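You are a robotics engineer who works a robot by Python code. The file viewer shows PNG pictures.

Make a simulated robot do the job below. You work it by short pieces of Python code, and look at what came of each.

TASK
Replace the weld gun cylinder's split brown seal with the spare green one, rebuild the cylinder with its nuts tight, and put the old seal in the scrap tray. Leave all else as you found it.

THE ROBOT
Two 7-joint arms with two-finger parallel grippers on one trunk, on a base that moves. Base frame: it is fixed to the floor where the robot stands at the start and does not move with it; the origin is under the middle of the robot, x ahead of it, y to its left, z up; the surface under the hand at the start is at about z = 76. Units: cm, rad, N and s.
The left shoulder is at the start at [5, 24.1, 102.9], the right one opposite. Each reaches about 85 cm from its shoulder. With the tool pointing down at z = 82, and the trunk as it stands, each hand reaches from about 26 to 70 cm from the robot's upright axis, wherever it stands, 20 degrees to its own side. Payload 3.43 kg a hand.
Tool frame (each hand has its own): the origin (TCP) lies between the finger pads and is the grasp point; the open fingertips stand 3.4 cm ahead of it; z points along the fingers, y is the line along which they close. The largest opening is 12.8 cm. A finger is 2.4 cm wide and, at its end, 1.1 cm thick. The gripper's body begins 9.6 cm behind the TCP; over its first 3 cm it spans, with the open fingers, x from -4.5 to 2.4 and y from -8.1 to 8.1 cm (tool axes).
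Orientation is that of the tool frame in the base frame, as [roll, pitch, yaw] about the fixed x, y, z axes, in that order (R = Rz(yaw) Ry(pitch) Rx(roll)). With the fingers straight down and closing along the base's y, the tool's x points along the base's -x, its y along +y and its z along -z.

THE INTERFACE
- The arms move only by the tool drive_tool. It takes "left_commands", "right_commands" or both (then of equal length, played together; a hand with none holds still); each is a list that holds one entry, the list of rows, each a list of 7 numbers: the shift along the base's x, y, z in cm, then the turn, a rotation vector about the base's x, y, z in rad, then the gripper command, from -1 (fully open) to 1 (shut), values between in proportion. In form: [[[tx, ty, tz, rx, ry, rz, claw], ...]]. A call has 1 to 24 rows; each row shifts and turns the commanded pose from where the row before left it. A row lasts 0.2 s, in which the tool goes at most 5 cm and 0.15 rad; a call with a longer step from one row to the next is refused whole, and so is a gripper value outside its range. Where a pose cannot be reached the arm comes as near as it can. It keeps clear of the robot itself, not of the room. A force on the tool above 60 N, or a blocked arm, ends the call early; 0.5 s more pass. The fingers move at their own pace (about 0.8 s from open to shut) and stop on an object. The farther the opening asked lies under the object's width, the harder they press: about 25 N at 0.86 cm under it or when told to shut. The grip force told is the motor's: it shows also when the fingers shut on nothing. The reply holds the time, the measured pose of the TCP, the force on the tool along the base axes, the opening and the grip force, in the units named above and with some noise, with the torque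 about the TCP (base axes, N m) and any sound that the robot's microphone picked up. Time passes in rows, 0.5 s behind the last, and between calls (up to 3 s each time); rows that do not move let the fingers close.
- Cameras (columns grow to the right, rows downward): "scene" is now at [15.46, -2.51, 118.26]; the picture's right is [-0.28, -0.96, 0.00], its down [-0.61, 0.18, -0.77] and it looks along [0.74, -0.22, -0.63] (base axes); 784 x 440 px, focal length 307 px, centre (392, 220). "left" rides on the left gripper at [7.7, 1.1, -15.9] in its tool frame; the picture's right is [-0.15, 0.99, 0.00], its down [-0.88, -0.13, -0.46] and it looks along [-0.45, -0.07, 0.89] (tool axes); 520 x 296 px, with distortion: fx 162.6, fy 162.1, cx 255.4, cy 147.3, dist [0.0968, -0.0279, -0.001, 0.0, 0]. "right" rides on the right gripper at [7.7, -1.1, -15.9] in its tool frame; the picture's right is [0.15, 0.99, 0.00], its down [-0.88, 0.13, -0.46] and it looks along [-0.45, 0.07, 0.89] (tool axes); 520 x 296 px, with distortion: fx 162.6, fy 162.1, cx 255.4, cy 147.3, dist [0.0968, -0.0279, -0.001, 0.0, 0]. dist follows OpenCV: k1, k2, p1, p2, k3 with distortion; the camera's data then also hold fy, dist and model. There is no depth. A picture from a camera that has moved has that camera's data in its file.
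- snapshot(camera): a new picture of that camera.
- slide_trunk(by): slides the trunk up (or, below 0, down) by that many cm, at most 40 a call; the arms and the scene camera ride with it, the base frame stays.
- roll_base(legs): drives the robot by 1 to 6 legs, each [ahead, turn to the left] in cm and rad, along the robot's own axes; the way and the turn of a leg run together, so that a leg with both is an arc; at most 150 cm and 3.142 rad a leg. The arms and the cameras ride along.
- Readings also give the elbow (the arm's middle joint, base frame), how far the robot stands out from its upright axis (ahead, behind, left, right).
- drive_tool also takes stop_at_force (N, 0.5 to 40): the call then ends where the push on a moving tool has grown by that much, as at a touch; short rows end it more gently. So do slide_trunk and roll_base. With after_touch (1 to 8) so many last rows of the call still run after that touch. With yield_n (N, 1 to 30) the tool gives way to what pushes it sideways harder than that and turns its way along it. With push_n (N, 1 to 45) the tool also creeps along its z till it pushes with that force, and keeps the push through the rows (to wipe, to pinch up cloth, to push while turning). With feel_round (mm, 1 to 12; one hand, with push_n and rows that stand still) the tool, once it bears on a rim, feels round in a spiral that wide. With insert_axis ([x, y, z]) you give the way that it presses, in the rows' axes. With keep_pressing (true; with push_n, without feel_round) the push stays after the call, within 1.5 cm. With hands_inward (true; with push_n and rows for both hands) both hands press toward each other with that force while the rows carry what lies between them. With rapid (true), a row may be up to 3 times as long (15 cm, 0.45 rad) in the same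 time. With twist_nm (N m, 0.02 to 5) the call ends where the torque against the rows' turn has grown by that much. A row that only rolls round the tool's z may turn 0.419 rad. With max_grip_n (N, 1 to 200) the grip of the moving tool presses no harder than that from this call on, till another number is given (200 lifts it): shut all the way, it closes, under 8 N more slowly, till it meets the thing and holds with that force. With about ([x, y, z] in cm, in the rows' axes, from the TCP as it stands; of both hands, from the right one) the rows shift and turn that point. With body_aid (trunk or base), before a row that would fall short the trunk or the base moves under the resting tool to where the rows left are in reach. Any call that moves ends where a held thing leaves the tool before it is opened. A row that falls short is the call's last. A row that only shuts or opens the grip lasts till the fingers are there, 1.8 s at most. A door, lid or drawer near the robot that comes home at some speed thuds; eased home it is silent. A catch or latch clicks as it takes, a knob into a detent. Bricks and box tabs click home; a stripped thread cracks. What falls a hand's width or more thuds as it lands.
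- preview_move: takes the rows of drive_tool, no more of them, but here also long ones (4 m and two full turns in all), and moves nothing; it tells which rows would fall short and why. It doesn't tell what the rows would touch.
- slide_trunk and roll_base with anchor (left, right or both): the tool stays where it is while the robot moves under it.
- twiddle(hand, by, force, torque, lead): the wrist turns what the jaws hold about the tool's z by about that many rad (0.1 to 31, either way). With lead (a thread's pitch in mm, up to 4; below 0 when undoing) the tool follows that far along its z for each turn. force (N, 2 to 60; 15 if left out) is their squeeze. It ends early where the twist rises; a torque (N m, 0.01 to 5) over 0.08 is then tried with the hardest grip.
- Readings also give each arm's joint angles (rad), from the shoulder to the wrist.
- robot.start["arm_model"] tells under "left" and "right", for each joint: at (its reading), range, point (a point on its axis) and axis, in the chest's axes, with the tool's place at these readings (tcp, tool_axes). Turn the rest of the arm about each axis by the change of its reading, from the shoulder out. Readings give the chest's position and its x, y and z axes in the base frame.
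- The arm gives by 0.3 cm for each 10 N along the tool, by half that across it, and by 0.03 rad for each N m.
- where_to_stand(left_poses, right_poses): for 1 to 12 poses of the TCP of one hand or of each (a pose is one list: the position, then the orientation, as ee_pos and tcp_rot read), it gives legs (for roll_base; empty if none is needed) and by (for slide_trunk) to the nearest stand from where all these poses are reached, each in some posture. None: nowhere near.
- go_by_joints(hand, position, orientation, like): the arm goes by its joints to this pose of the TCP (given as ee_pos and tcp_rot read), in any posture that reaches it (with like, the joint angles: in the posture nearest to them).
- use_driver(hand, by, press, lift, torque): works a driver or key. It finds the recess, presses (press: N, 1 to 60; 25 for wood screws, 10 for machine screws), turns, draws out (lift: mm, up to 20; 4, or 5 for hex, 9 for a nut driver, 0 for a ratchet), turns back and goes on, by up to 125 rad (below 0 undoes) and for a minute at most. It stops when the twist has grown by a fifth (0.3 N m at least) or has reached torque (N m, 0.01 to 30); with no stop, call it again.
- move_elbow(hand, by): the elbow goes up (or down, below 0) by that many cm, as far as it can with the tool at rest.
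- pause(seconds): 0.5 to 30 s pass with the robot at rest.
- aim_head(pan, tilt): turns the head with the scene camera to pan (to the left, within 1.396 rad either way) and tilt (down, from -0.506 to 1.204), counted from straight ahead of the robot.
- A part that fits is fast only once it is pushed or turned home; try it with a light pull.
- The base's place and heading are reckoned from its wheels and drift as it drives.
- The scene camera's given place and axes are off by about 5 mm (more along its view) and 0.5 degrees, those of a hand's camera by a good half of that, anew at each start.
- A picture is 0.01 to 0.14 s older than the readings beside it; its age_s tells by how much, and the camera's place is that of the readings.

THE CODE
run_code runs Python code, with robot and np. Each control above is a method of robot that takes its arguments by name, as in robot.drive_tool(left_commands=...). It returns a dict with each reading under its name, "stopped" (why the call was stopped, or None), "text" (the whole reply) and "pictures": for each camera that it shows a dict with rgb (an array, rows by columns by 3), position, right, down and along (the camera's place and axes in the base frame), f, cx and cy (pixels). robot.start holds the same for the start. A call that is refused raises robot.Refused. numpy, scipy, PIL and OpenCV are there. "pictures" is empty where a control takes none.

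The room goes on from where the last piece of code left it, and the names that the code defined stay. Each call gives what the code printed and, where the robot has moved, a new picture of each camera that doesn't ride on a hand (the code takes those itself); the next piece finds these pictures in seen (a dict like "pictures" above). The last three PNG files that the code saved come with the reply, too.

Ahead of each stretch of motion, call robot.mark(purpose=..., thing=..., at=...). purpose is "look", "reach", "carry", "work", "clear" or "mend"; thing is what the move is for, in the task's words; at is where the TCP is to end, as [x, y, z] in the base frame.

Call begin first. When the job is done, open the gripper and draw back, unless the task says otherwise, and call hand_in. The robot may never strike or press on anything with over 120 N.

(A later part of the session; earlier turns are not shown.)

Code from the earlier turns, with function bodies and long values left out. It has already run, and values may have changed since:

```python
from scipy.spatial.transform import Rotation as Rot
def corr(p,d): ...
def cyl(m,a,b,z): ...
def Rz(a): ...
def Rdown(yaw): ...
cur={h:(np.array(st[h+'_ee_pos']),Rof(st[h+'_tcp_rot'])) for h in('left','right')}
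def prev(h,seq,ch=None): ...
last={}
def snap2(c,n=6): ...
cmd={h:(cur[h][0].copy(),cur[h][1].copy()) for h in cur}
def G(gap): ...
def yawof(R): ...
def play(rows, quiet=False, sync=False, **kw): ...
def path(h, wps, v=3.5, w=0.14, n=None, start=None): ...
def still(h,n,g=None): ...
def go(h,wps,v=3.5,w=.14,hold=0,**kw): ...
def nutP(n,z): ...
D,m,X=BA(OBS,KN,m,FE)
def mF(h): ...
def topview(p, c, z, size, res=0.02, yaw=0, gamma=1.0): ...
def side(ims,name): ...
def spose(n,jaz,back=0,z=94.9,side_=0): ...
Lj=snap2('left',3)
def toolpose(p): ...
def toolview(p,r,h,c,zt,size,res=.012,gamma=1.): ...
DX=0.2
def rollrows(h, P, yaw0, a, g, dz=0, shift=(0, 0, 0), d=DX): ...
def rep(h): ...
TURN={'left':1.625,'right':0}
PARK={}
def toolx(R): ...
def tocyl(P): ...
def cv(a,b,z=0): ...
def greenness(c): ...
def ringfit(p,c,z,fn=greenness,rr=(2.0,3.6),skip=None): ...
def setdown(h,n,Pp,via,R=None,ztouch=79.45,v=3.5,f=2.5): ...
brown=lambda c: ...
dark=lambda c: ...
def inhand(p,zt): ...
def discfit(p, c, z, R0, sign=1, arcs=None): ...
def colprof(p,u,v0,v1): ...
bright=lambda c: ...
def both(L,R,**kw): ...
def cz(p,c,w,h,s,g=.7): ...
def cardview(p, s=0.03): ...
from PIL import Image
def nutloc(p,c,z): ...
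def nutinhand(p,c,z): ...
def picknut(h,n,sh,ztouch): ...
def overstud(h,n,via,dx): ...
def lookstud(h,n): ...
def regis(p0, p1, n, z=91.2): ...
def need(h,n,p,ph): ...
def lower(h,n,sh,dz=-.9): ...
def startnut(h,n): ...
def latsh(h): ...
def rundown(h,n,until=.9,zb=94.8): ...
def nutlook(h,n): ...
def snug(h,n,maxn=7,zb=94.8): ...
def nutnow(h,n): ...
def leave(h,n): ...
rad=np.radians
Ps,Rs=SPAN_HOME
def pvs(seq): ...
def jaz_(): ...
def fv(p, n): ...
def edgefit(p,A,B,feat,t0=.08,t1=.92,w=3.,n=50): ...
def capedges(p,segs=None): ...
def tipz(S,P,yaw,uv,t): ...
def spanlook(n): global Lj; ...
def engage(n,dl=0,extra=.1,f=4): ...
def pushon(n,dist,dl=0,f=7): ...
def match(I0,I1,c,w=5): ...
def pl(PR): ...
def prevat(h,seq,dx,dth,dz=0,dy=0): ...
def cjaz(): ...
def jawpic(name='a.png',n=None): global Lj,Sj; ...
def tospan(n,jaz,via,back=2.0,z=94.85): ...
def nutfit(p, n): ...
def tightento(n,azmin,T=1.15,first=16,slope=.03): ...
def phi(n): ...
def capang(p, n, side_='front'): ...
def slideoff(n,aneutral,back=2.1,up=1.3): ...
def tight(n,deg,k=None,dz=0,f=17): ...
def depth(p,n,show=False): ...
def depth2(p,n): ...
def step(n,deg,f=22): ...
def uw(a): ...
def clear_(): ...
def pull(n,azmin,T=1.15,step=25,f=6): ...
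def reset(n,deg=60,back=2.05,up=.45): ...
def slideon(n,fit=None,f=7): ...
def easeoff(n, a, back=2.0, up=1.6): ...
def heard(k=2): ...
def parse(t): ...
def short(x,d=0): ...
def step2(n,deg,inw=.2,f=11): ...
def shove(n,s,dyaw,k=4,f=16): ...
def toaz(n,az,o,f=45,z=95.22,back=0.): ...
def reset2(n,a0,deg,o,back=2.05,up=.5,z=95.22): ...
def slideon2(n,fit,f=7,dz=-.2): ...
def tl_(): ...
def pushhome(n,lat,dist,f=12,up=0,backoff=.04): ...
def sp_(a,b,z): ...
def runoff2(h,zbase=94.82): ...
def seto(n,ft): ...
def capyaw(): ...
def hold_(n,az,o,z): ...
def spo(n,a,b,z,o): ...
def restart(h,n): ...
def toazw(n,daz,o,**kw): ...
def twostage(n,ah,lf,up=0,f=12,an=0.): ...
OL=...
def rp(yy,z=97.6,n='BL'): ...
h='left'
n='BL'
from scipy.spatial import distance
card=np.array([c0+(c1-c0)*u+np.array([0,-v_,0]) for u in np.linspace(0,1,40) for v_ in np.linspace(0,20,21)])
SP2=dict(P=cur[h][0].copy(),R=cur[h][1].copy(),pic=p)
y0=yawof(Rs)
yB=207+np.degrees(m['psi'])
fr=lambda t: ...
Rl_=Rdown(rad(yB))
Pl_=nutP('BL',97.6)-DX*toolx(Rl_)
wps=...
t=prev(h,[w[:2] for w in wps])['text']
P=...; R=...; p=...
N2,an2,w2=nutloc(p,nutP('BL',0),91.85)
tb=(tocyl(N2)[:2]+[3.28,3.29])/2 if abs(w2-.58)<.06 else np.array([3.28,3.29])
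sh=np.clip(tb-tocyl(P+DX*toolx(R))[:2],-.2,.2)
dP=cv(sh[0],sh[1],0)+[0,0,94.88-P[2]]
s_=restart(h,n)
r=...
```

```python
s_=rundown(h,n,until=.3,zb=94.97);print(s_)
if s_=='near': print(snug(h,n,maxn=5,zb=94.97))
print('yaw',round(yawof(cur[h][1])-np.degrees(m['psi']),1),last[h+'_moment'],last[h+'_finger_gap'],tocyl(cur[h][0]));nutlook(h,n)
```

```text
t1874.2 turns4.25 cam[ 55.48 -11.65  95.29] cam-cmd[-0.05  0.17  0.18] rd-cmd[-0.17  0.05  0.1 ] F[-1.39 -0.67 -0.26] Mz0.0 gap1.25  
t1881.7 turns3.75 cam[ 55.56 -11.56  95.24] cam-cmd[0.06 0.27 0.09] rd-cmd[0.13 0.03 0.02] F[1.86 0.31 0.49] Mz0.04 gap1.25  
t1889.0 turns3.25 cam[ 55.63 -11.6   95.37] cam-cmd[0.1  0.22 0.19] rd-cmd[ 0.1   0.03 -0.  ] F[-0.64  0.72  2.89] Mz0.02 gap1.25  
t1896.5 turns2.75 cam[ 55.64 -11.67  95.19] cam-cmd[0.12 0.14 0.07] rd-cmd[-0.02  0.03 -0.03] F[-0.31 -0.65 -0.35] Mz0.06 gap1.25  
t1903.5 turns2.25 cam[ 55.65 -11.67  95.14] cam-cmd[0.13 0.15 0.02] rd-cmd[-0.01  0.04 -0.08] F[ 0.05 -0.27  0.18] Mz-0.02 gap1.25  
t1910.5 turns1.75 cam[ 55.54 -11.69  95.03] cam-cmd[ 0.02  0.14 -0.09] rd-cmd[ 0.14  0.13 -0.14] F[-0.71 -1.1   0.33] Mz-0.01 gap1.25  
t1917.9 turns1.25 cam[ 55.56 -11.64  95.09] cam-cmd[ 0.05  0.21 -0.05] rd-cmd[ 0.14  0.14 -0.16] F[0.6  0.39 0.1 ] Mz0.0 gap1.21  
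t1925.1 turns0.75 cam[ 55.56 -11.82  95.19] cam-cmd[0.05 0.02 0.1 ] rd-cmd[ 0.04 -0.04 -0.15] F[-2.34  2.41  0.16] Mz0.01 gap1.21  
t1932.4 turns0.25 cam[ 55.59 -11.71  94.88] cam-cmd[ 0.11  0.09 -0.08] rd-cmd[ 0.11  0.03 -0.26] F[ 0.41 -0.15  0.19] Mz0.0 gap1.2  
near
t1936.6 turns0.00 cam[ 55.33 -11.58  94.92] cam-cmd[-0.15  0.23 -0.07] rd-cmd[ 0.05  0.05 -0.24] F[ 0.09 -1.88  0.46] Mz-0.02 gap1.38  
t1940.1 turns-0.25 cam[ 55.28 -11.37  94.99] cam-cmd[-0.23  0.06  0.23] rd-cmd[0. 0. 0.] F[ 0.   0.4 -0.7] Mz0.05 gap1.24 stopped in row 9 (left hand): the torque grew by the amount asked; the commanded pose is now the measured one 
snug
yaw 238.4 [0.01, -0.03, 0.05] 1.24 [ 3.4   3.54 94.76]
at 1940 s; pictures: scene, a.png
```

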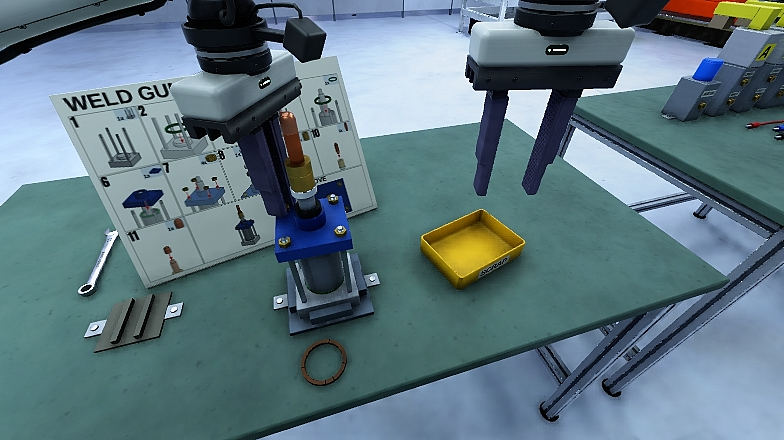

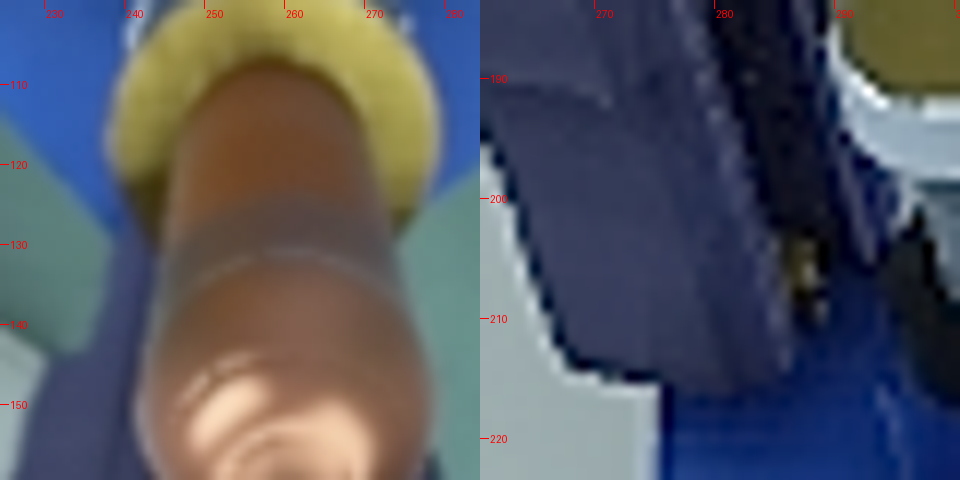

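```python
r=leave(h,n);n='FL'
Rl_=Rdown(rad(301)+m['psi']);Pl_=nutP('FL',97.6)-DX*toolx(Rl_)
robot.mark(purpose='reach',thing='front left nut',at=[float(x) for x in Pl_])
r=go(h,[(cyl(m,0,4.3,97.9),Rdown(rad(270)+m['psi']),G(2.4)),(Pl_,Rl_,G(2.3))],v=3,hold=2,quiet=True)
print(r['stopped'],tocyl(cur[h][0]),round(yawof(cur[h][1])-np.degrees(m['psi']),1))
p=snap2(h,3);P,R=toolpose(p);Ns={}
for nn in ('FL','FR','BR','BL'):
    try:
        N2,an2,w2=nutloc(p,nutP(nn,0),91.85);Ns[nn]=tocyl(N2);print(nn,tocyl(N2),an2,w2)
    except Exception as e: print(nn,'hidden')
print(' hand point',tocyl(P+DX*toolx(R)))
Image.fromarray(p['rgb']).resize((1040,592),Image.BICUBIC).save('a.png')
```

```text
None [-3.41  3.5  97.6 ] 300.6
FL [-3.3   3.25 91.85] 4.1 0.55
FR [-3.4  -3.28 91.85] 16.3 0.57
BR [ 3.15 -3.35 91.85] -4.1 0.58
BL [ 3.19  3.18 91.85] 3.9 0.57
 hand point [-3.39  3.19 97.77]
at 1945 s; pictures: scene, a.png
```

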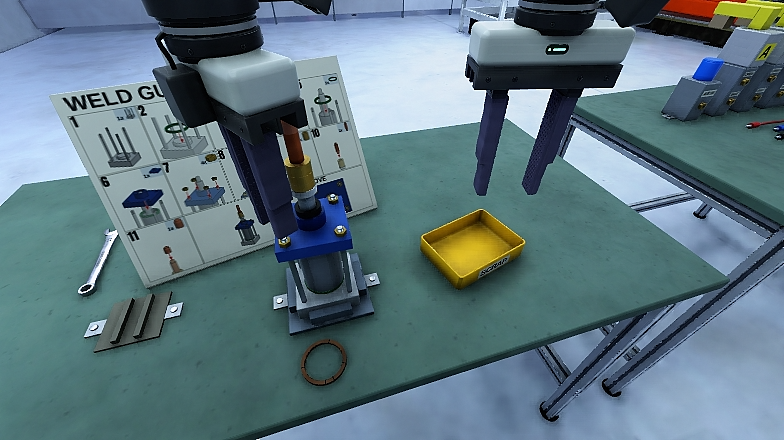

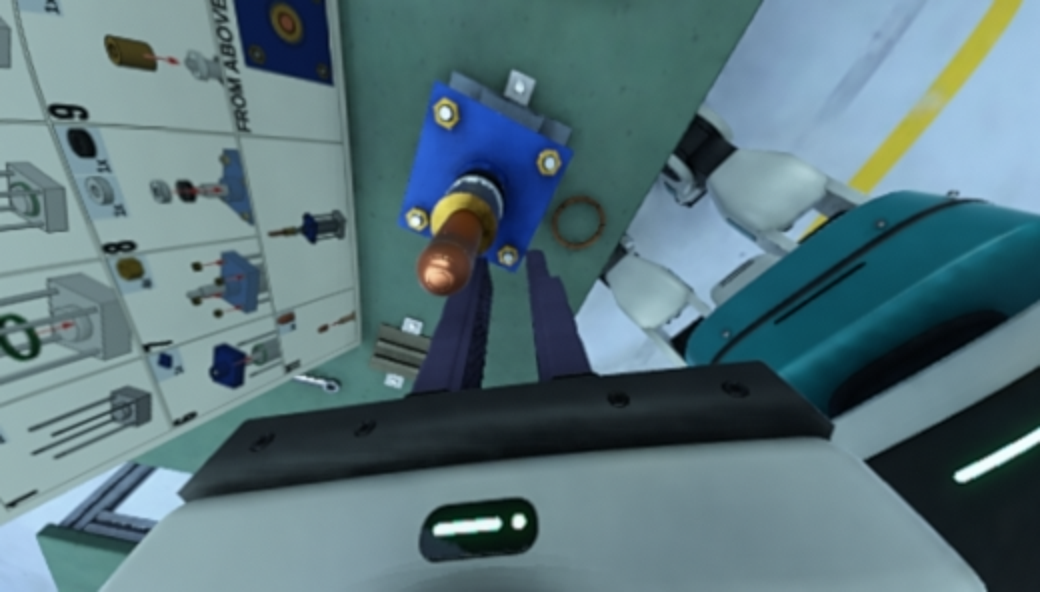

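```python
robot.mark(purpose='mend',thing='front left nut',at=[float(x) for x in nutP(n,94.9)])
dP=cv(.05,.06,0)+[0,0,94.97-P[2]]
r=play({h:[list(dP/4)+[0,0,0,G(2.1)]]*4},stop_at_force=4,quiet=True)
print(r['stopped'],tocyl(cur[h][0]),np.round(mF(h),1))
if not r['stopped']:
    y=np.radians(yawof(cmd[h][1]))
    r=play({h:[[0,0,0,0,0,0,1.]]+still(h,1,1.)},quiet=True);print('gap',last[h+'_finger_gap'],np.round(mF(h),1))
    rows=[]
    for i in range(4): rows+=rollrows(h,None,y+rad(59/4*i),rad(59/4),1.,.005)
    r=play({h:rows+still(h,2,1.)},quiet=True,twist_nm=.17);TURN[h]=59/360;rep(h)
    print('yaw',round(yawof(cur[h][1])-np.degrees(m['psi']),1));nutlook(h,n)
```

```text
None [-3.37  3.49 94.77] [0.  0.3 0.1]
gap 1.22 [ 0.2 -0.   0. ]
t1947.7 turns0.16 cam[48.85 -9.93 95.14] cam-cmd[-0.03 -0.06  0.21] rd-cmd[0. 0. 0.] F[ 0.6 -0.7 -0.8] Mz-0.08 gap1.26 stopped in row 2 (left hand): the torque grew by the amount asked; the commanded pose is now the measured one 
yaw 306.7
at 1948 s; pictures: scene, a.png
```

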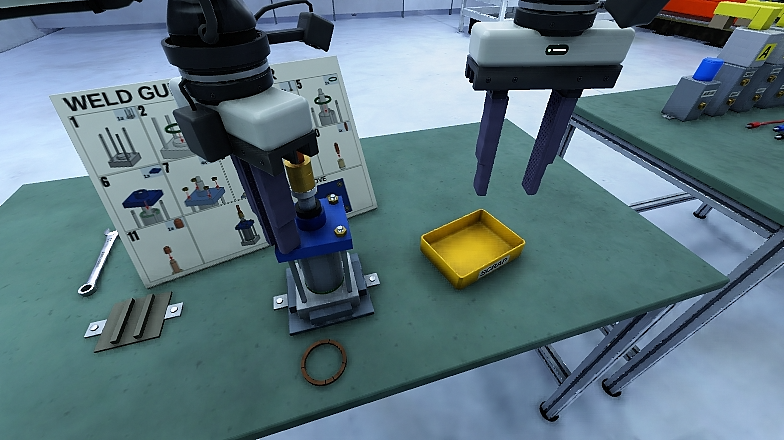

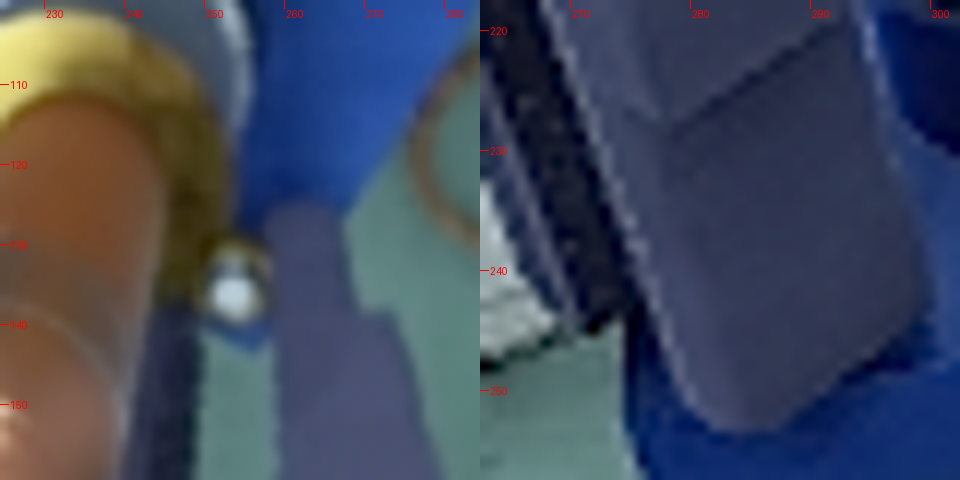

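```python
r=leave(h,n)
y0=yawof(cmd[h][1]);y1=yawof(Rs);fr=lambda t:Rdown(rad(y0+t*((y1-y0+180)%360-180)))
Pg_=np.r_[SP2['P'][:2]+[-.08,.04],79.58]
cmd[h]=(cmd[h][0],Rz(rad(yawof(cmd[h][1])-yawof(cur[h][1])))@cur[h][1])
wps=[(np.array([51,-3,98.2]),fr(.15),G(2.6)),(np.array([61,16,95]),fr(.8),G(2.6)),(np.array([71,19.6,86.5]),Rs,G(2.6)),(Pg_+[0,0,2.0],Rs,G(2.6))]
t=prev(h,[w[:2] for w in wps])['text'];print(t[:300])
if t.startswith('every'):
    robot.mark(purpose='reach',thing='spanner',at=[float(x) for x in Pg_])
    r=go(h,wps,v=4,hold=2,quiet=True);print(r['stopped'],np.round(cur[h][0],2),tl_())
    p=snap2(h,3);P,R=toolpose(p)
    I=toolview(p,last,'left',(4,0),P[2]-76.45,(20,8),.025)[0];I0=toolview(SP2['pic'],last,'left',(4,0),toolpose(SP2['pic'])[0][2]-76.45,(20,8),.025)[0]
    side([I0,I],'a.png');print(P,toolpose(SP2['pic'])[0],yawof(R),yawof(toolpose(SP2['pic'])[1]))
```

```text
every row is in reach
None [74.67 18.36 81.51] [0.3 0.1]
[74.72 18.32 81.64] [74.68 18.51 79.62] 350.7872544081884 350.131943376152
at 1953 s; pictures: scene, a.png
```

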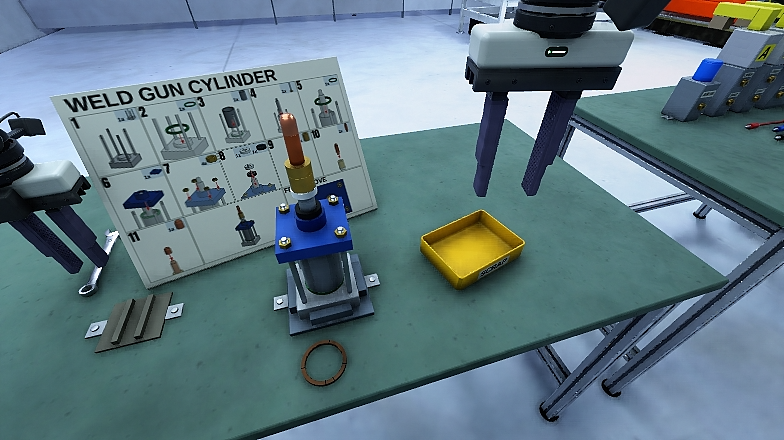

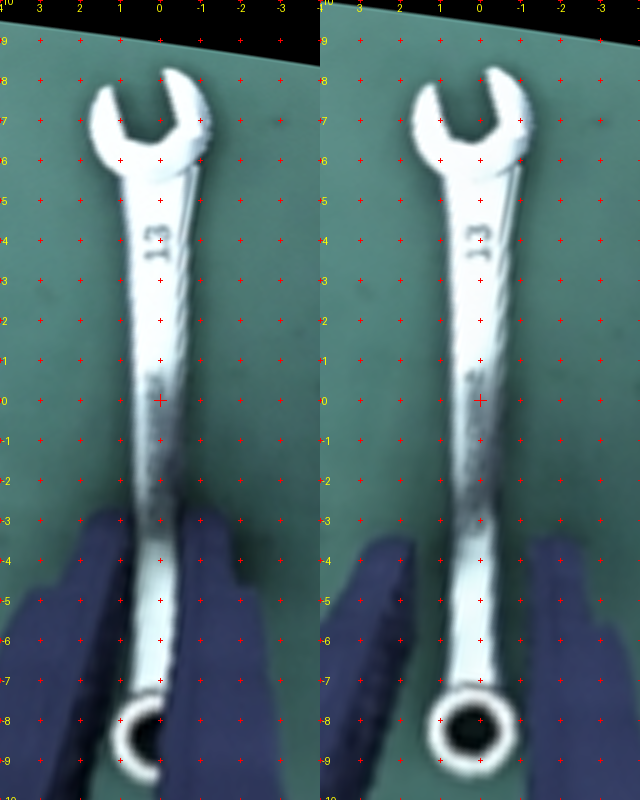

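```python
r=play({h:[[0.0,.02,-.6,0,0,0,G(2.5)]]*3+[[0,.02,-.19,0,0,0,G(2.4)]]},stop_at_force=4,quiet=True);print(r['stopped'],np.round(cur[h][0],2),np.round(mF(h),1))
r=play({h:[[0,0,0,0,0,0,1.]]+still(h,1,1.)},quiet=True);print('gap',last[h+'_finger_gap'],np.round(mF(h),1))
n='BL'
if 1.1<last[h+'_finger_gap']<1.35:
    tgt=spo('BL',-58.5,2.0,94.85,OL*.5)
    y0=yawof(Rs);y1=yawof(tgt[1]);fr=lambda t:Rdown(rad(y0+t*((y1-y0+180)%360-180)))
    wps=[(cmd[h][0]+[-.2,.15,2.3],Rs,1.),(np.array([70.3,19.8,86.3]),Rs,1.),(np.array([62.5,20,93]),fr(.08),1.),(np.array([57,13,96.8]),fr(.65),1.),spo('BL',-58.5,4,96.3,0),spo('BL',-58.5,2.4,95.4,OL*.5),tgt]
    rows=path(h,wps,v=3.5);P,R=cmd[h];dm=99
    for rw in rows:
        P=P+np.array(rw[:3]);R=Rot.from_rotvec(rw[3:6]).as_matrix()@R;x=toolx(R)
        pts=np.array([P+x*t+[0,0,-3.1] for t in np.linspace(-5.5,12.3,12)]);dm=min(dm,distance.cdist(pts,card).min())
    t=prev(h,[w[:2] for w in wps])['text'];print(t[:200],'card',round(dm,1))
    if t.startswith('every') and dm>3:
        robot.mark(purpose='carry',thing='spanner to the back left nut',at=[float(x) for x in tgt[0]])
        r=play({h:rows+still(h,2,1.)},quiet=True);print(tocyl(cur[h][0]),np.round(mF(h),1),tl_(),last[h+'_finger_gap'])
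        spanlook(n);ft=nutfit(Lj,n);print(np.round(ft,2))
```

```text
None [74.72 18.44 79.65] [ 0.8 -0.5  0.1]
gap 1.22 [-0.3  0.   0.2]
every row is in reach card 4.6
[-1.18 15.42 94.79] [ 0.3 -0.4 -0.8] [0. 0.] 1.22
cam [-1.21 15.43 94.84] jaw az -58.5 err [1.92 0.13]
[ 1.94 -0.06 -0.78]
at 1960 s; pictures: scene, a.png
```

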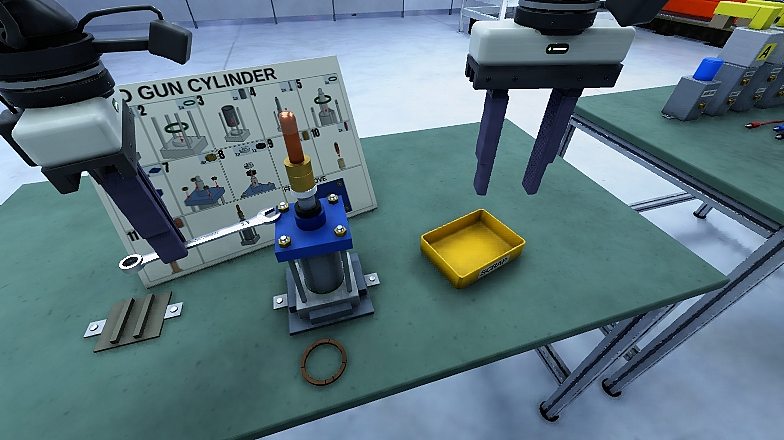

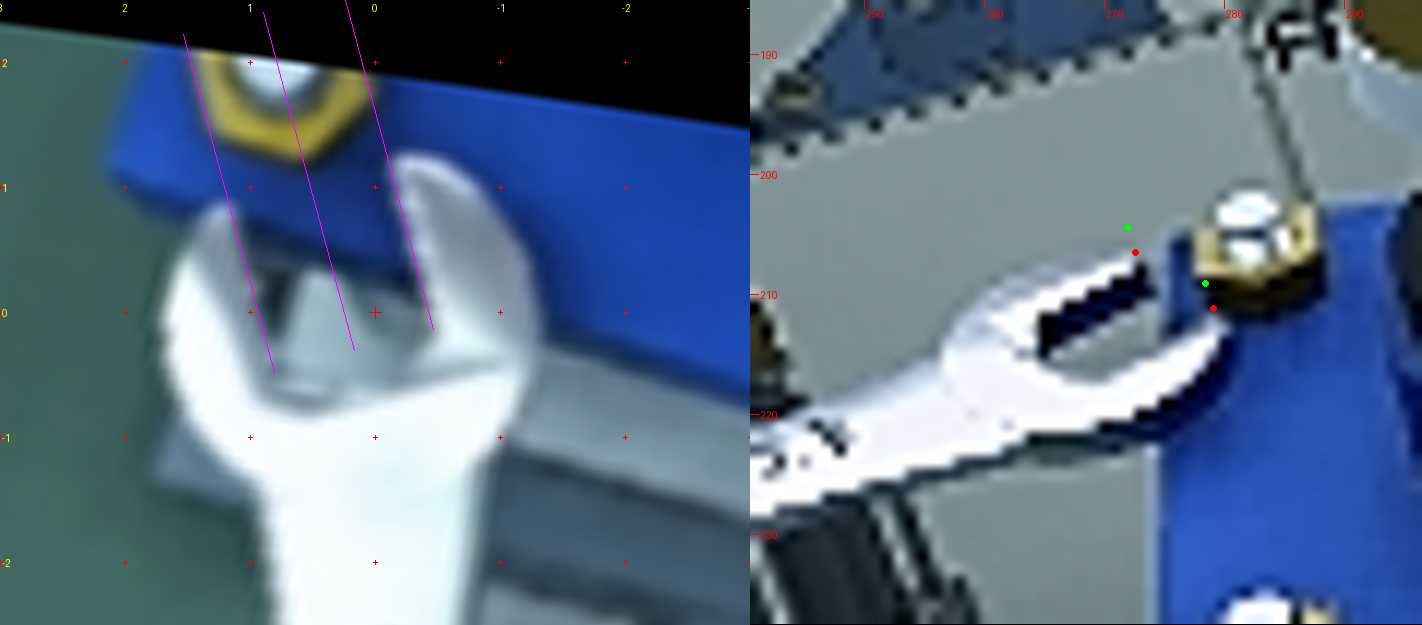

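```python
robot.mark(purpose='work',thing='back left nut',at=[float(x) for x in spose(n,-165,0,94.95)[0]])
ft=twostage(n,1.96,-.04,up=.13)
if abs(ft[0])<.2 and abs(ft[1])<.2:
    OL=seto(n,ft);ZB=cmd[h][0][2];print('OL',OL,ZB)
    for az in (-95,-130,-160):
        T=toaz(n,az,OL,z=ZB,f=15)
        if last.get('stopped') or T>1.9: break
```

```text
[-0.06 13.85 94.84] [ 0.4 -0.4 -2. ] [0.  0.1]
cam [-0.21 13.89 95.04] jaw az -58.5 err [0.09 0.08]
[ 0.08  0.01 -1.46]
OL [ 0.02 -0.08  0.  ] 94.97999999999999
jaw az -94.7 T 0.61 Frad 2.3 Fz 0.3  [ 6.75 13.78 94.96] gap 1.22
nut (np.float64(-91.8), array([0.09, 0.1 , 2.79])) []
jaw az -129.3 T 1.29 Frad -0.9 Fz -1.6  [12.13 10.07 94.76] gap 1.23
nut (np.float64(-124.7), array([0.1 , 0.18, 4.54])) []
jaw az -158.8 T 1.91 Frad -2.0 Fz -0.8  [14.28  5.1  94.95] gap 1.3
nut (np.float64(-152.1), array([0.18, 0.45, 6.67])) []
at 1973 s; pictures: scene, a.png
```

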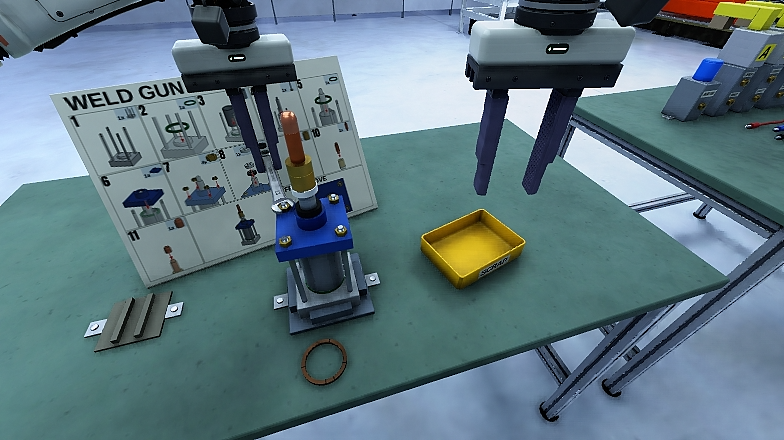

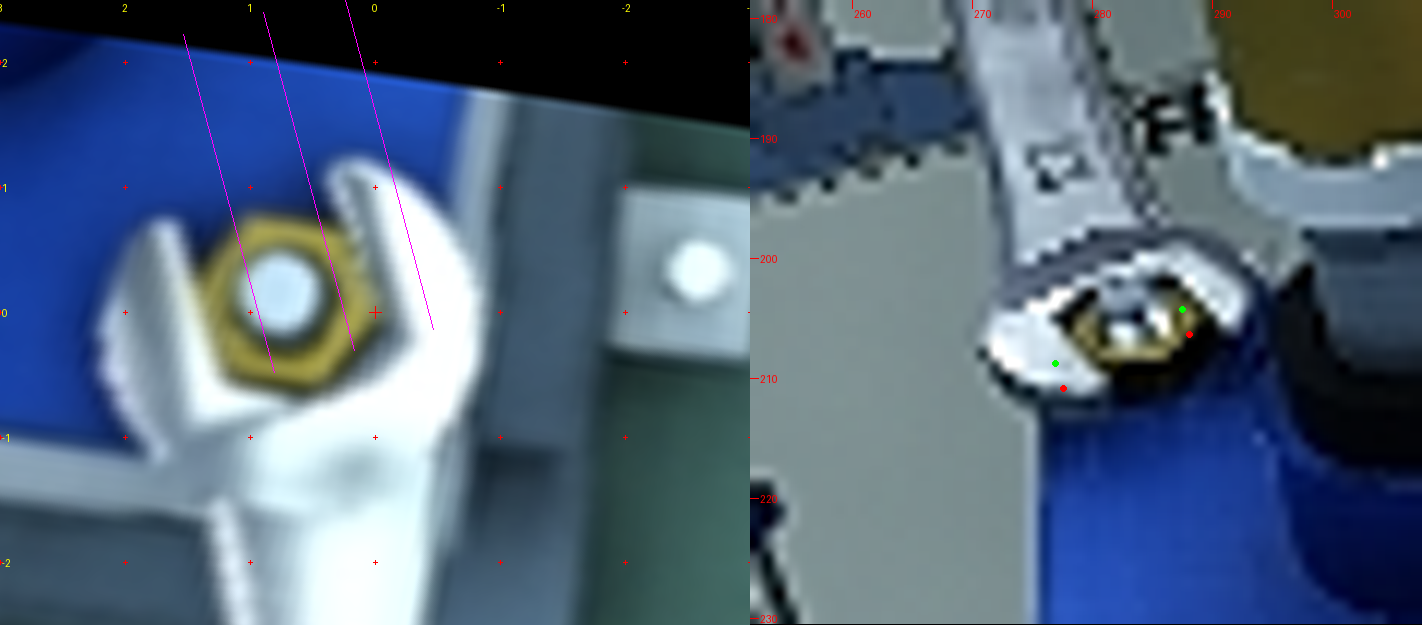

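```python
T=toazw(n,-8,OL,z=ZB,f=12,back=-.1)
ph=phi(n)[0]
T=toaz(n,ph+.2,OL,z=ZB,back=-.05)
if abs(T)<.35:
    a0=jaz_()+nutfit(Lj,n)[2]-.5+(cjaz()-jaz_());print(a0)
    cmd[h]=(cmd[h][0],Rz(rad(yawof(cmd[h][1])-yawof(cur[h][1])))@cur[h][1])
    robot.mark(purpose='clear',thing='back left nut',at=[float(x) for x in spo(n,a0,2.1,95.6,OL)[0]])
    r=go(h,[spo(n,a0,.0,ZB,OL),spo(n,a0,1.3,ZB+.1,OL),spo(n,a0+2,2.1,95.7,OL)],v=1.6,quiet=True,stop_at_force=10)
    print('stopped' if r['stopped'] else '',tocyl(cur[h][0]),np.round(mF(h),1))
    if not r['stopped']:
        n='FL'
        wps=[spo(*w,0) for w in (('BL',-130,2.8,96.8),('BL',-90,3.2,97),('FL',-68,3.4,96.6),('FL',-59.5,2.4,95.5),('FL',-59.5,2.0,94.95))]
        t=prev(h,[w[:2] for w in wps])['text'];print(t[:300])
        if t.startswith('every'):
            robot.mark(purpose='carry',thing='spanner to the front left nut',at=[float(x) for x in wps[-1][0]])
            r=go(h,wps,hold=2,quiet=True);print(tocyl(cur[h][0]),np.round(mF(h),1),tl_())
            spanlook(n);ft=nutfit(Lj,n);print(np.round(ft,2))
```

```text
jaw az -166.4 T 2.07 Frad 0.2 Fz -0.5  [14.47  3.69 94.91] gap 1.3
nut (np.float64(-159.1), array([0.17, 0.49, 7.17])) []
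jaw az -159.2 T 0.03 Frad 2.1 Fz -1.1  [14.36  4.57 94.96] gap 1.2
nut (np.float64(-159.4), array([ 0.05,  0.  , -0.24])) []
-159.63837319074764
 [16.17  5.71 95.67] [-0.9 -0.1 -1. ]
every row is in reach
[-7.67 15.65 94.88] [-0.1  0.  -1.2] [-0.2 -0.3]
cam [-7.62 15.71 94.96] jaw az -59.4 err [2.1 0. ]
[2.03 0.07 1.76]
at 1981 s; pictures: scene, a.png
```

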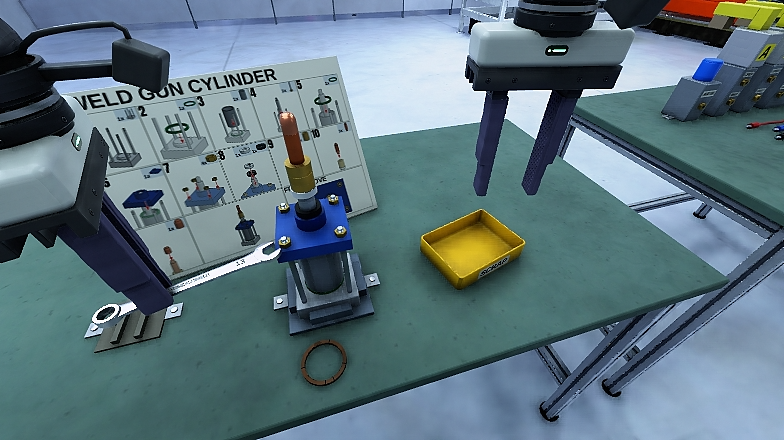

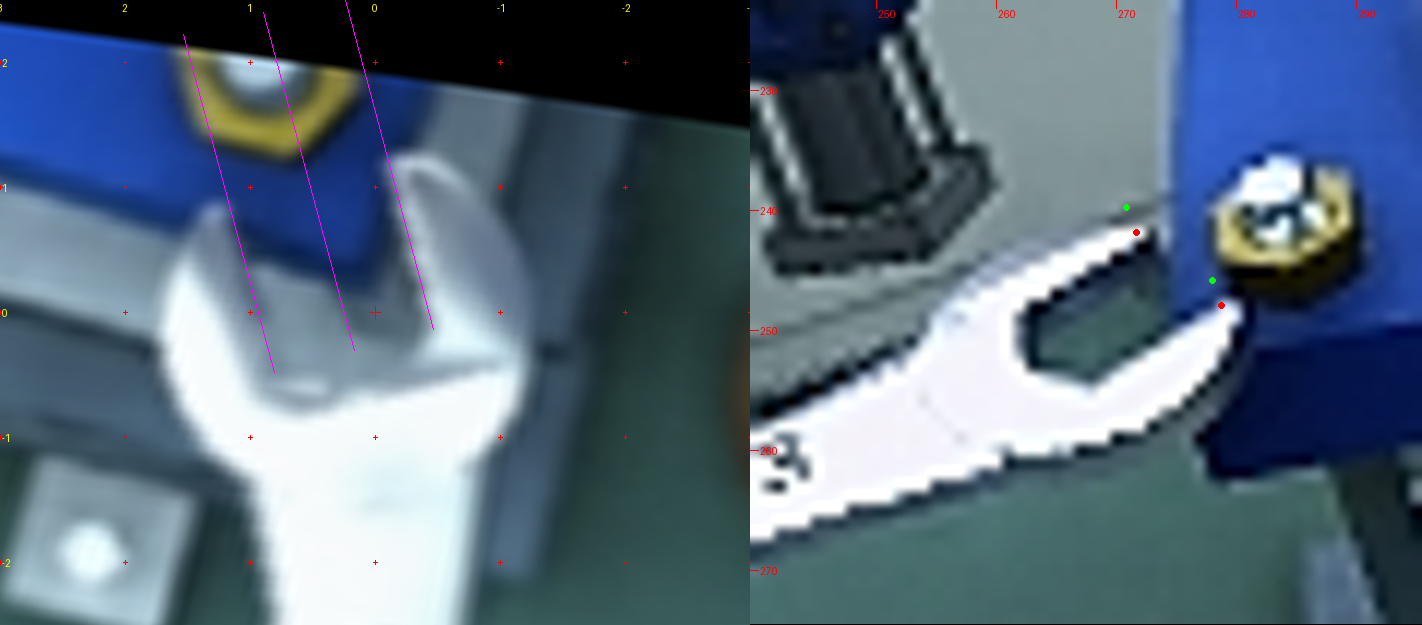

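```python
robot.mark(purpose='work',thing='front left nut',at=[float(x) for x in spose(n,-49,0,94.95)[0]])
ft=twostage(n,2.04,.08,up=.03)
if abs(ft[0])<.2 and abs(ft[1])<.2:
    OF=seto(n,ft);ZB=cmd[h][0][2];print('OF',OF,ZB)
    T=toazw(n,11,OF,z=ZB,f=30)
```

```text
[-6.43 13.97 94.8 ] [-0.7  1.  -1. ] [-0.2 -0.2]
cam [-6.52 14.03 95.09] jaw az -59.5 err [ 0.1  -0.06]
[ 0.07 -0.01  0.1 ]
OF [ 0.11 -0.08  0.  ] 94.98000000000002
jaw az -49.4 T -1.63 Frad 3.8 Fz 0.1  [-8.11 13.29 94.81] gap 1.29
nut (np.float64(-54.2), array([-0.09, -0.46, -5.1 ])) []
at 1985 s; pictures: scene, a.png
```

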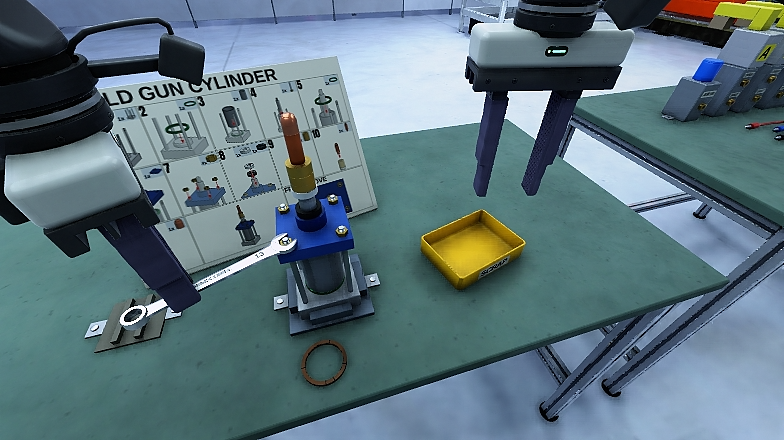

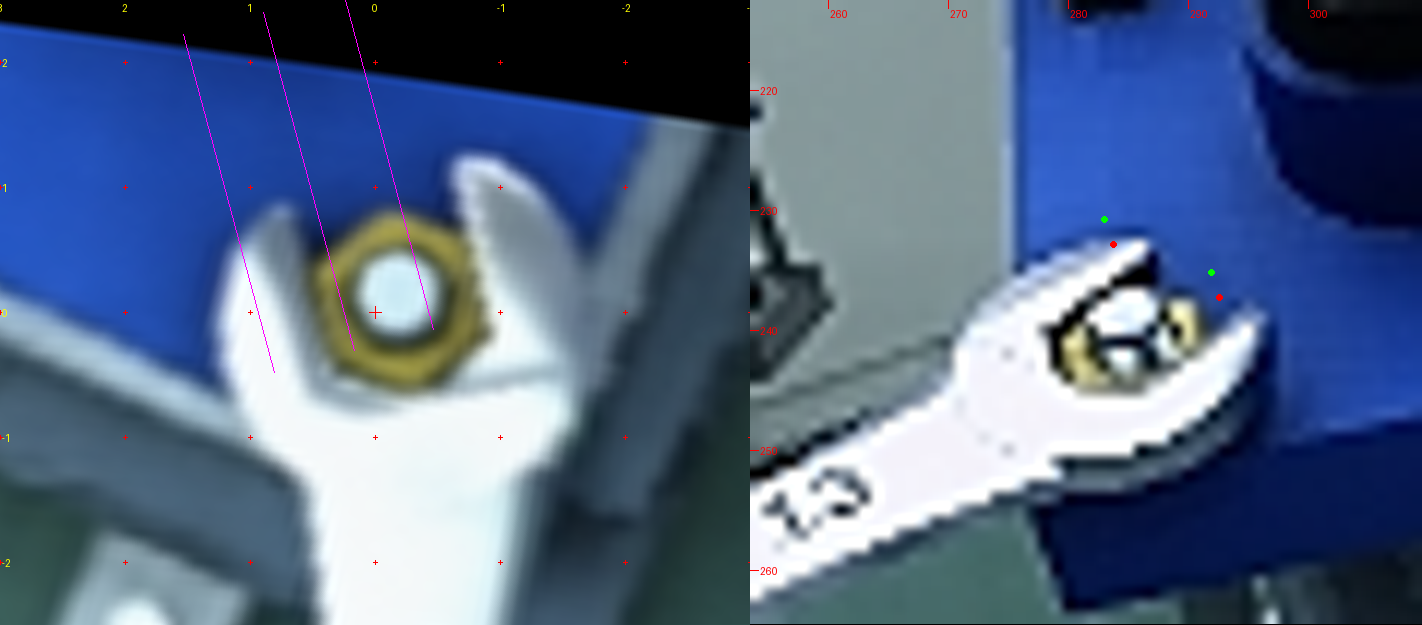

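```python
robot.mark(purpose='work',thing='front left nut',at=[float(x) for x in spose(n,-67,0,94.95)[0]])
T=toaz(n,-66,OF,z=ZB,back=.08)
```

```text
jaw az -64.6 T 2.28 Frad 0.3 Fz 0.5  [-5.92 14.28 94.94] gap 1.27
nut (np.float64(-60.4), array([0.13, 0.37, 4.3 ])) []
at 1987 s; pictures: scene, a.png
```

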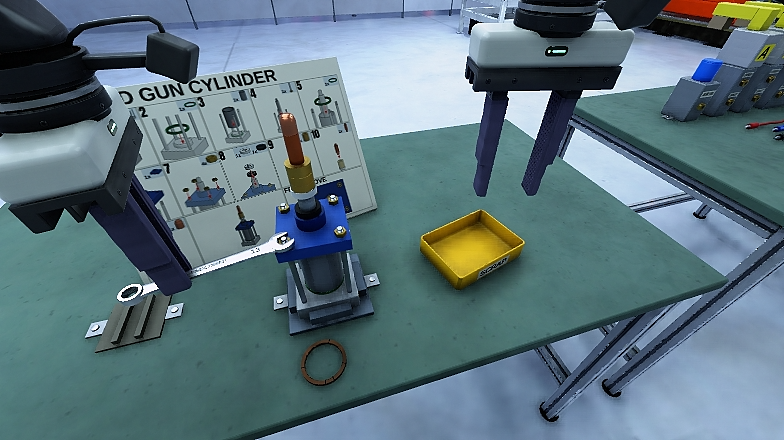

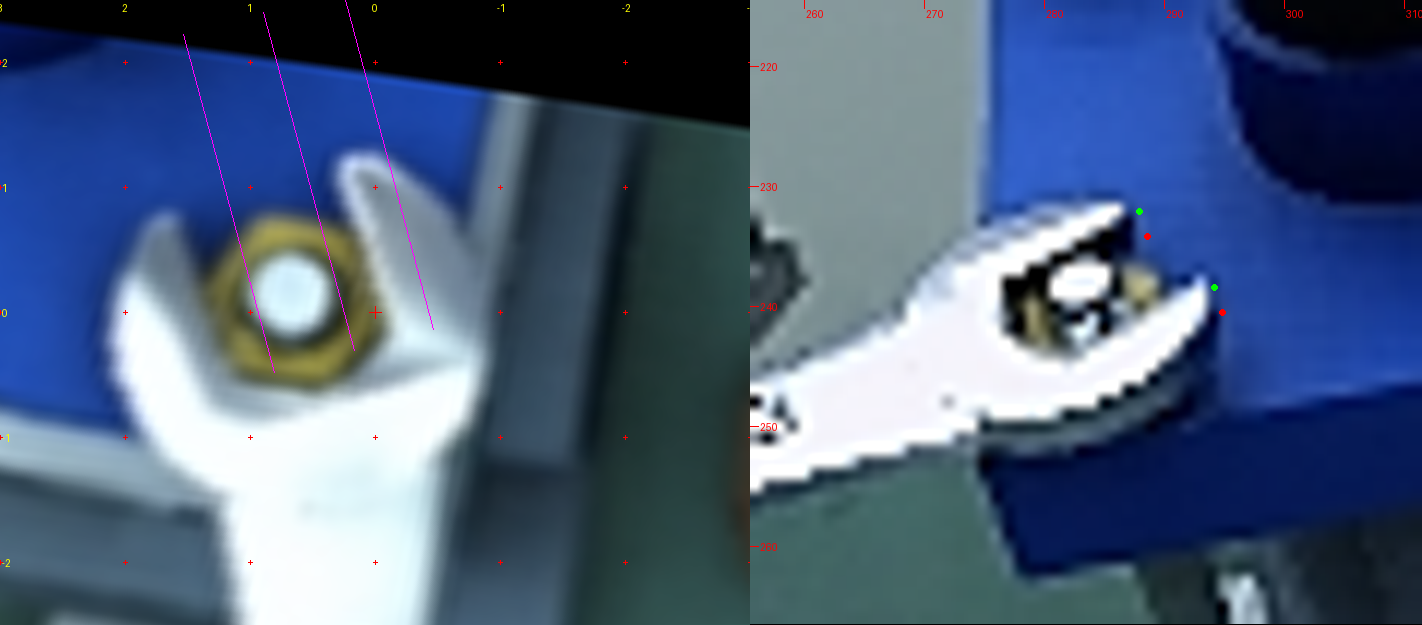

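```python
T=toaz(n,-60.0,OF,z=ZB,back=.05)
if abs(T)<.35:
    a0=jaz_()+nutfit(Lj,n)[2]-.5+(cjaz()-jaz_());print(a0)
    cmd[h]=(cmd[h][0],Rz(rad(yawof(cmd[h][1])-yawof(cur[h][1])))@cur[h][1])
    robot.mark(purpose='clear',thing='front left nut',at=[float(x) for x in spo(n,a0,2.2,95.7,OF)[0]])
    r=go(h,[spo(n,a0,.1,ZB,OF),spo(n,a0,1.3,ZB+.1,OF),spo(n,a0,2.2,95.7,OF)],v=1.6,quiet=True,stop_at_force=10)
    print('stopped' if r['stopped'] else '',tocyl(cur[h][0]),np.round(mF(h),1))
    if not r['stopped']:
        y0=yawof(cmd[h][1]);y1=yawof(Rs);fr=lambda t:Rdown(rad(y0+t*((y1-y0+180)%360-180)));print(np.round(cmd[h][0],1),y0)
        wpsH=[(np.r_[cmd[h][0][:2]+[1.5,4.5],96.6],fr(.12),1.),(np.array([61,19.5,93]),fr(.92),1.),(np.array([70.3,19.8,86.3]),Rs,1.),(np.r_[Ps[:2]+[-.2,.1],82],Rs,1.),(np.r_[Ps[:2],80.3],Rs,1.)]
        rows=path(h,wpsH,v=3.5);P,R=cmd[h];dm=99
        for rw in rows:
            P=P+np.array(rw[:3]);R=Rot.from_rotvec(rw[3:6]).as_matrix()@R;x=toolx(R)
            pts=np.array([P+x*t+[0,0,-3.1] for t in np.linspace(-5.5,12.3,12)]);dm=min(dm,distance.cdist(pts,card).min())
        t=prev(h,[w[:2] for w in wpsH])['text'];print(t[:200],'card',round(dm,1))
        if dm>3 and t.startswith('every'):
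            robot.mark(purpose='carry',thing='spanner',at=[float(x) for x in Ps])
            r=play({h:rows},quiet=True);print(r['stopped'],np.round(cur[h][0],2),np.round(mF(h),1))
            r=play({h:[[0,0,-.12,0,0,0,1.]]*7+still(h,2,1.)},stop_at_force=2.5,quiet=True);print(bool(r['stopped']),np.round(cur[h][0],2),np.round(mF(h),1),tl_())
            p=snap2(h,2);Image.fromarray(p['rgb']).resize((1040,592),Image.BICUBIC).save('a.png')
```

```text
jaw az -60.1 T 0.05 Frad 1.9 Fz -0.3  [-6.37 14.05 95.08] gap 1.21
nut (np.float64(-58.7), array([ 0.04, -0.03,  1.41])) []
-59.08738668132078
 [-7.54 15.83 95.57] [ 0.  -0.7 -0.5]
[47.7  3.  95.7] 272.185400681538
every row is in reach card 5.3
None [74.62 18.64 80.39] [ 0.   0.  -1.6]
True [74.52 18.61 79.58] [ 1.1 -0.1  1.6] [ 0.3 -0.1]
at 1996 s; pictures: scene, a.png
```

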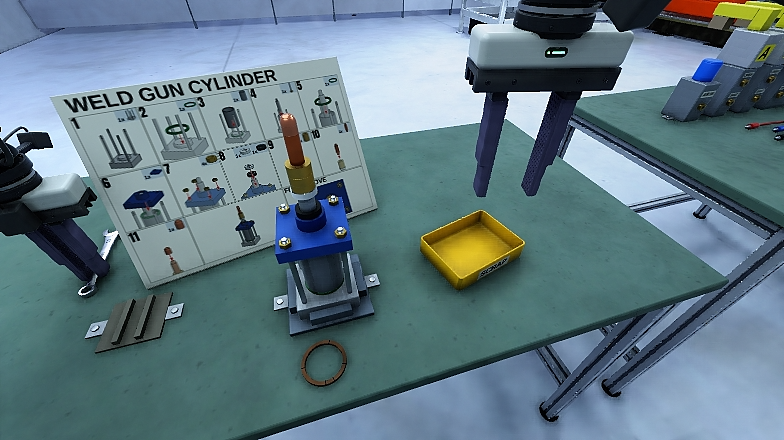

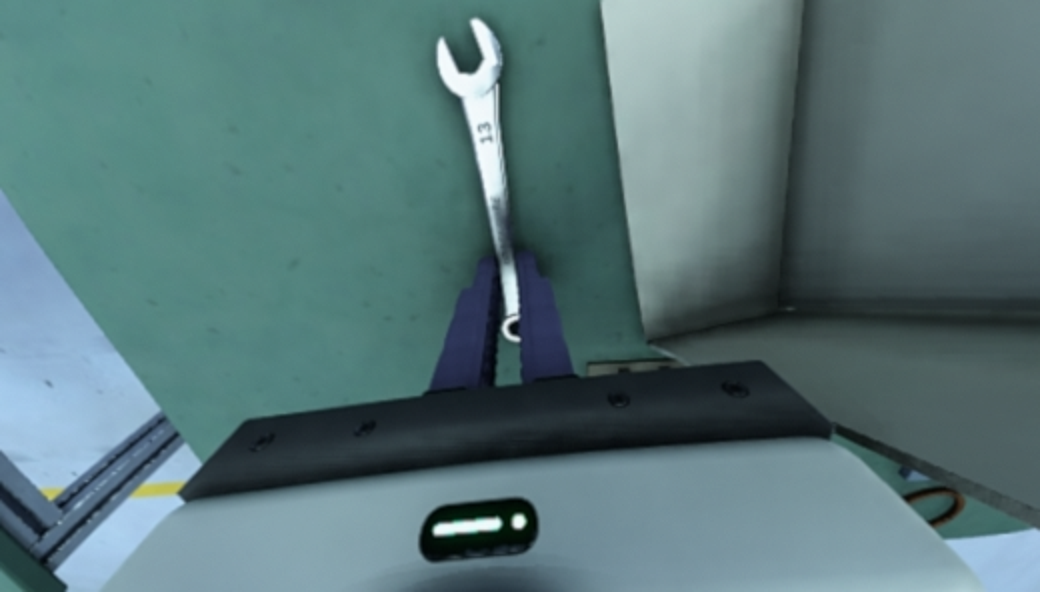

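```python
o=PARK['old'];print(o['pic']['cam'],tocyl(o['pose'][0]),yawof(o['pose'][1]),tocyl(o['rd'][0]))
s=snap2('scene',3);q=corr(s,D['scene'])
side([topview(q,cyl(m,-11.2,2,76.3),76.3,(12,12),.025,m['psi']),topview(q,np.array([46.2,-39.5,79.4]),79.4,(20,20),.04,0)],'a.png')
```

```text
left [-11.12   1.96  79.56] 166.08683935204027 [-11.18   1.98  79.47]
at 1996 s; pictures: a.png
```

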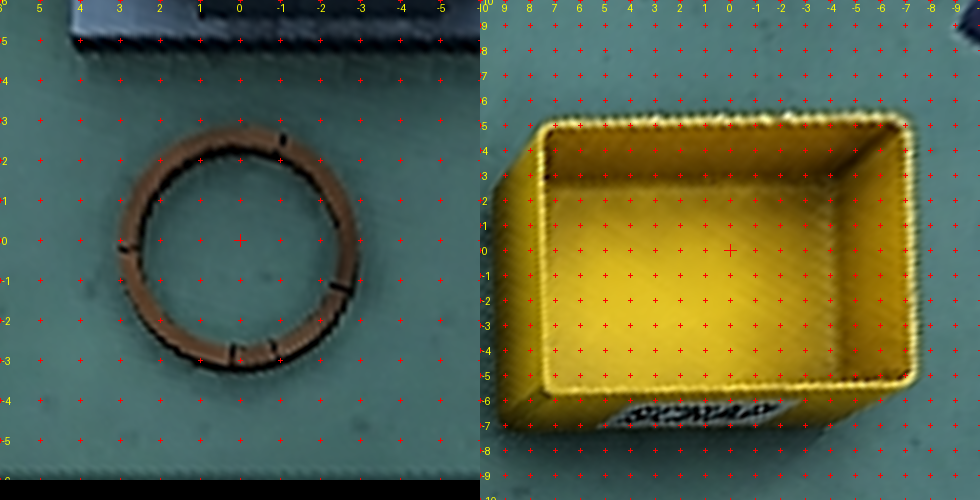

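```python
cmd['left']=(cur['left'][0].copy(),cur['left'][1].copy())
LH=np.array([58,25,95.])
Rg=Rdown(m['psi']+np.pi);cS=ringfit(q,cyl(m,-11.3,2.05,0),76.35,fn=brown)[0];print(tocyl(cS))
Pab=np.r_[cS[:2],82.3]
wr=[(cyl(m,-11,-13,96),Rdown(m['psi']+rad(172)),G(6.5)),(cyl(m,-11.9,-1,89),Rg,G(8)),(Pab,Rg,G(8))]
t=prev('right',[w[:2] for w in wr]+[(np.r_[cS[:2],79.6],Rg)])['text'];print(t[:500])
if t.startswith('every'):
    robot.mark(purpose='clear',thing='spanner',at=[float(x) for x in LH])
    r=play({'left':[[0,0,.05,0,0,0,G(2.6)]]},quiet=True)
    rl=path('left',[(cmd['left'][0]+[0,0,1.8],Rs,G(2.6)),(np.array([71,20.5,86]),Rs,G(4)),(LH,Rs,G(8))],v=3.5)
    rr=path('right',wr,v=3.5)
    N_=max(len(rl),len(rr))+2;rl+=still('left',N_-len(rl),rl[-1][6]);rr+=still('right',N_-len(rr),rr[-1][6])
    robot.mark(purpose='reach',thing='brown seal',at=[float(x) for x in np.r_[cS[:2],79.6]])
    r=play({'left':rl,'right':rr},quiet=True);print(r['stopped'],np.round(cur['left'][0],1),tocyl(cur['right'][0]))
    h='right';p=snap2(h,3);P,R=toolpose(p);rf=ringfit(corr(p,D['right']),cS,76.35,fn=brown);print('seal',tocyl(rf[0]),rf[1:],'hand',tocyl(P))
    Image.fromarray(p['rgb']).resize((1040,592),Image.BICUBIC).save('a.png')
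```

```text
[-11.41   2.02  76.35]
every row is in reach
None [61.  24.2 93.6] [-12.1   -3.18  91.26]
seal [-11.36   1.9   76.35] (np.float64(2.721), np.float64(0.64), 60, np.float64(0.019)) hand [-12.15  -3.28  91.24]
at 2000 s; pictures: scene, a.png
```

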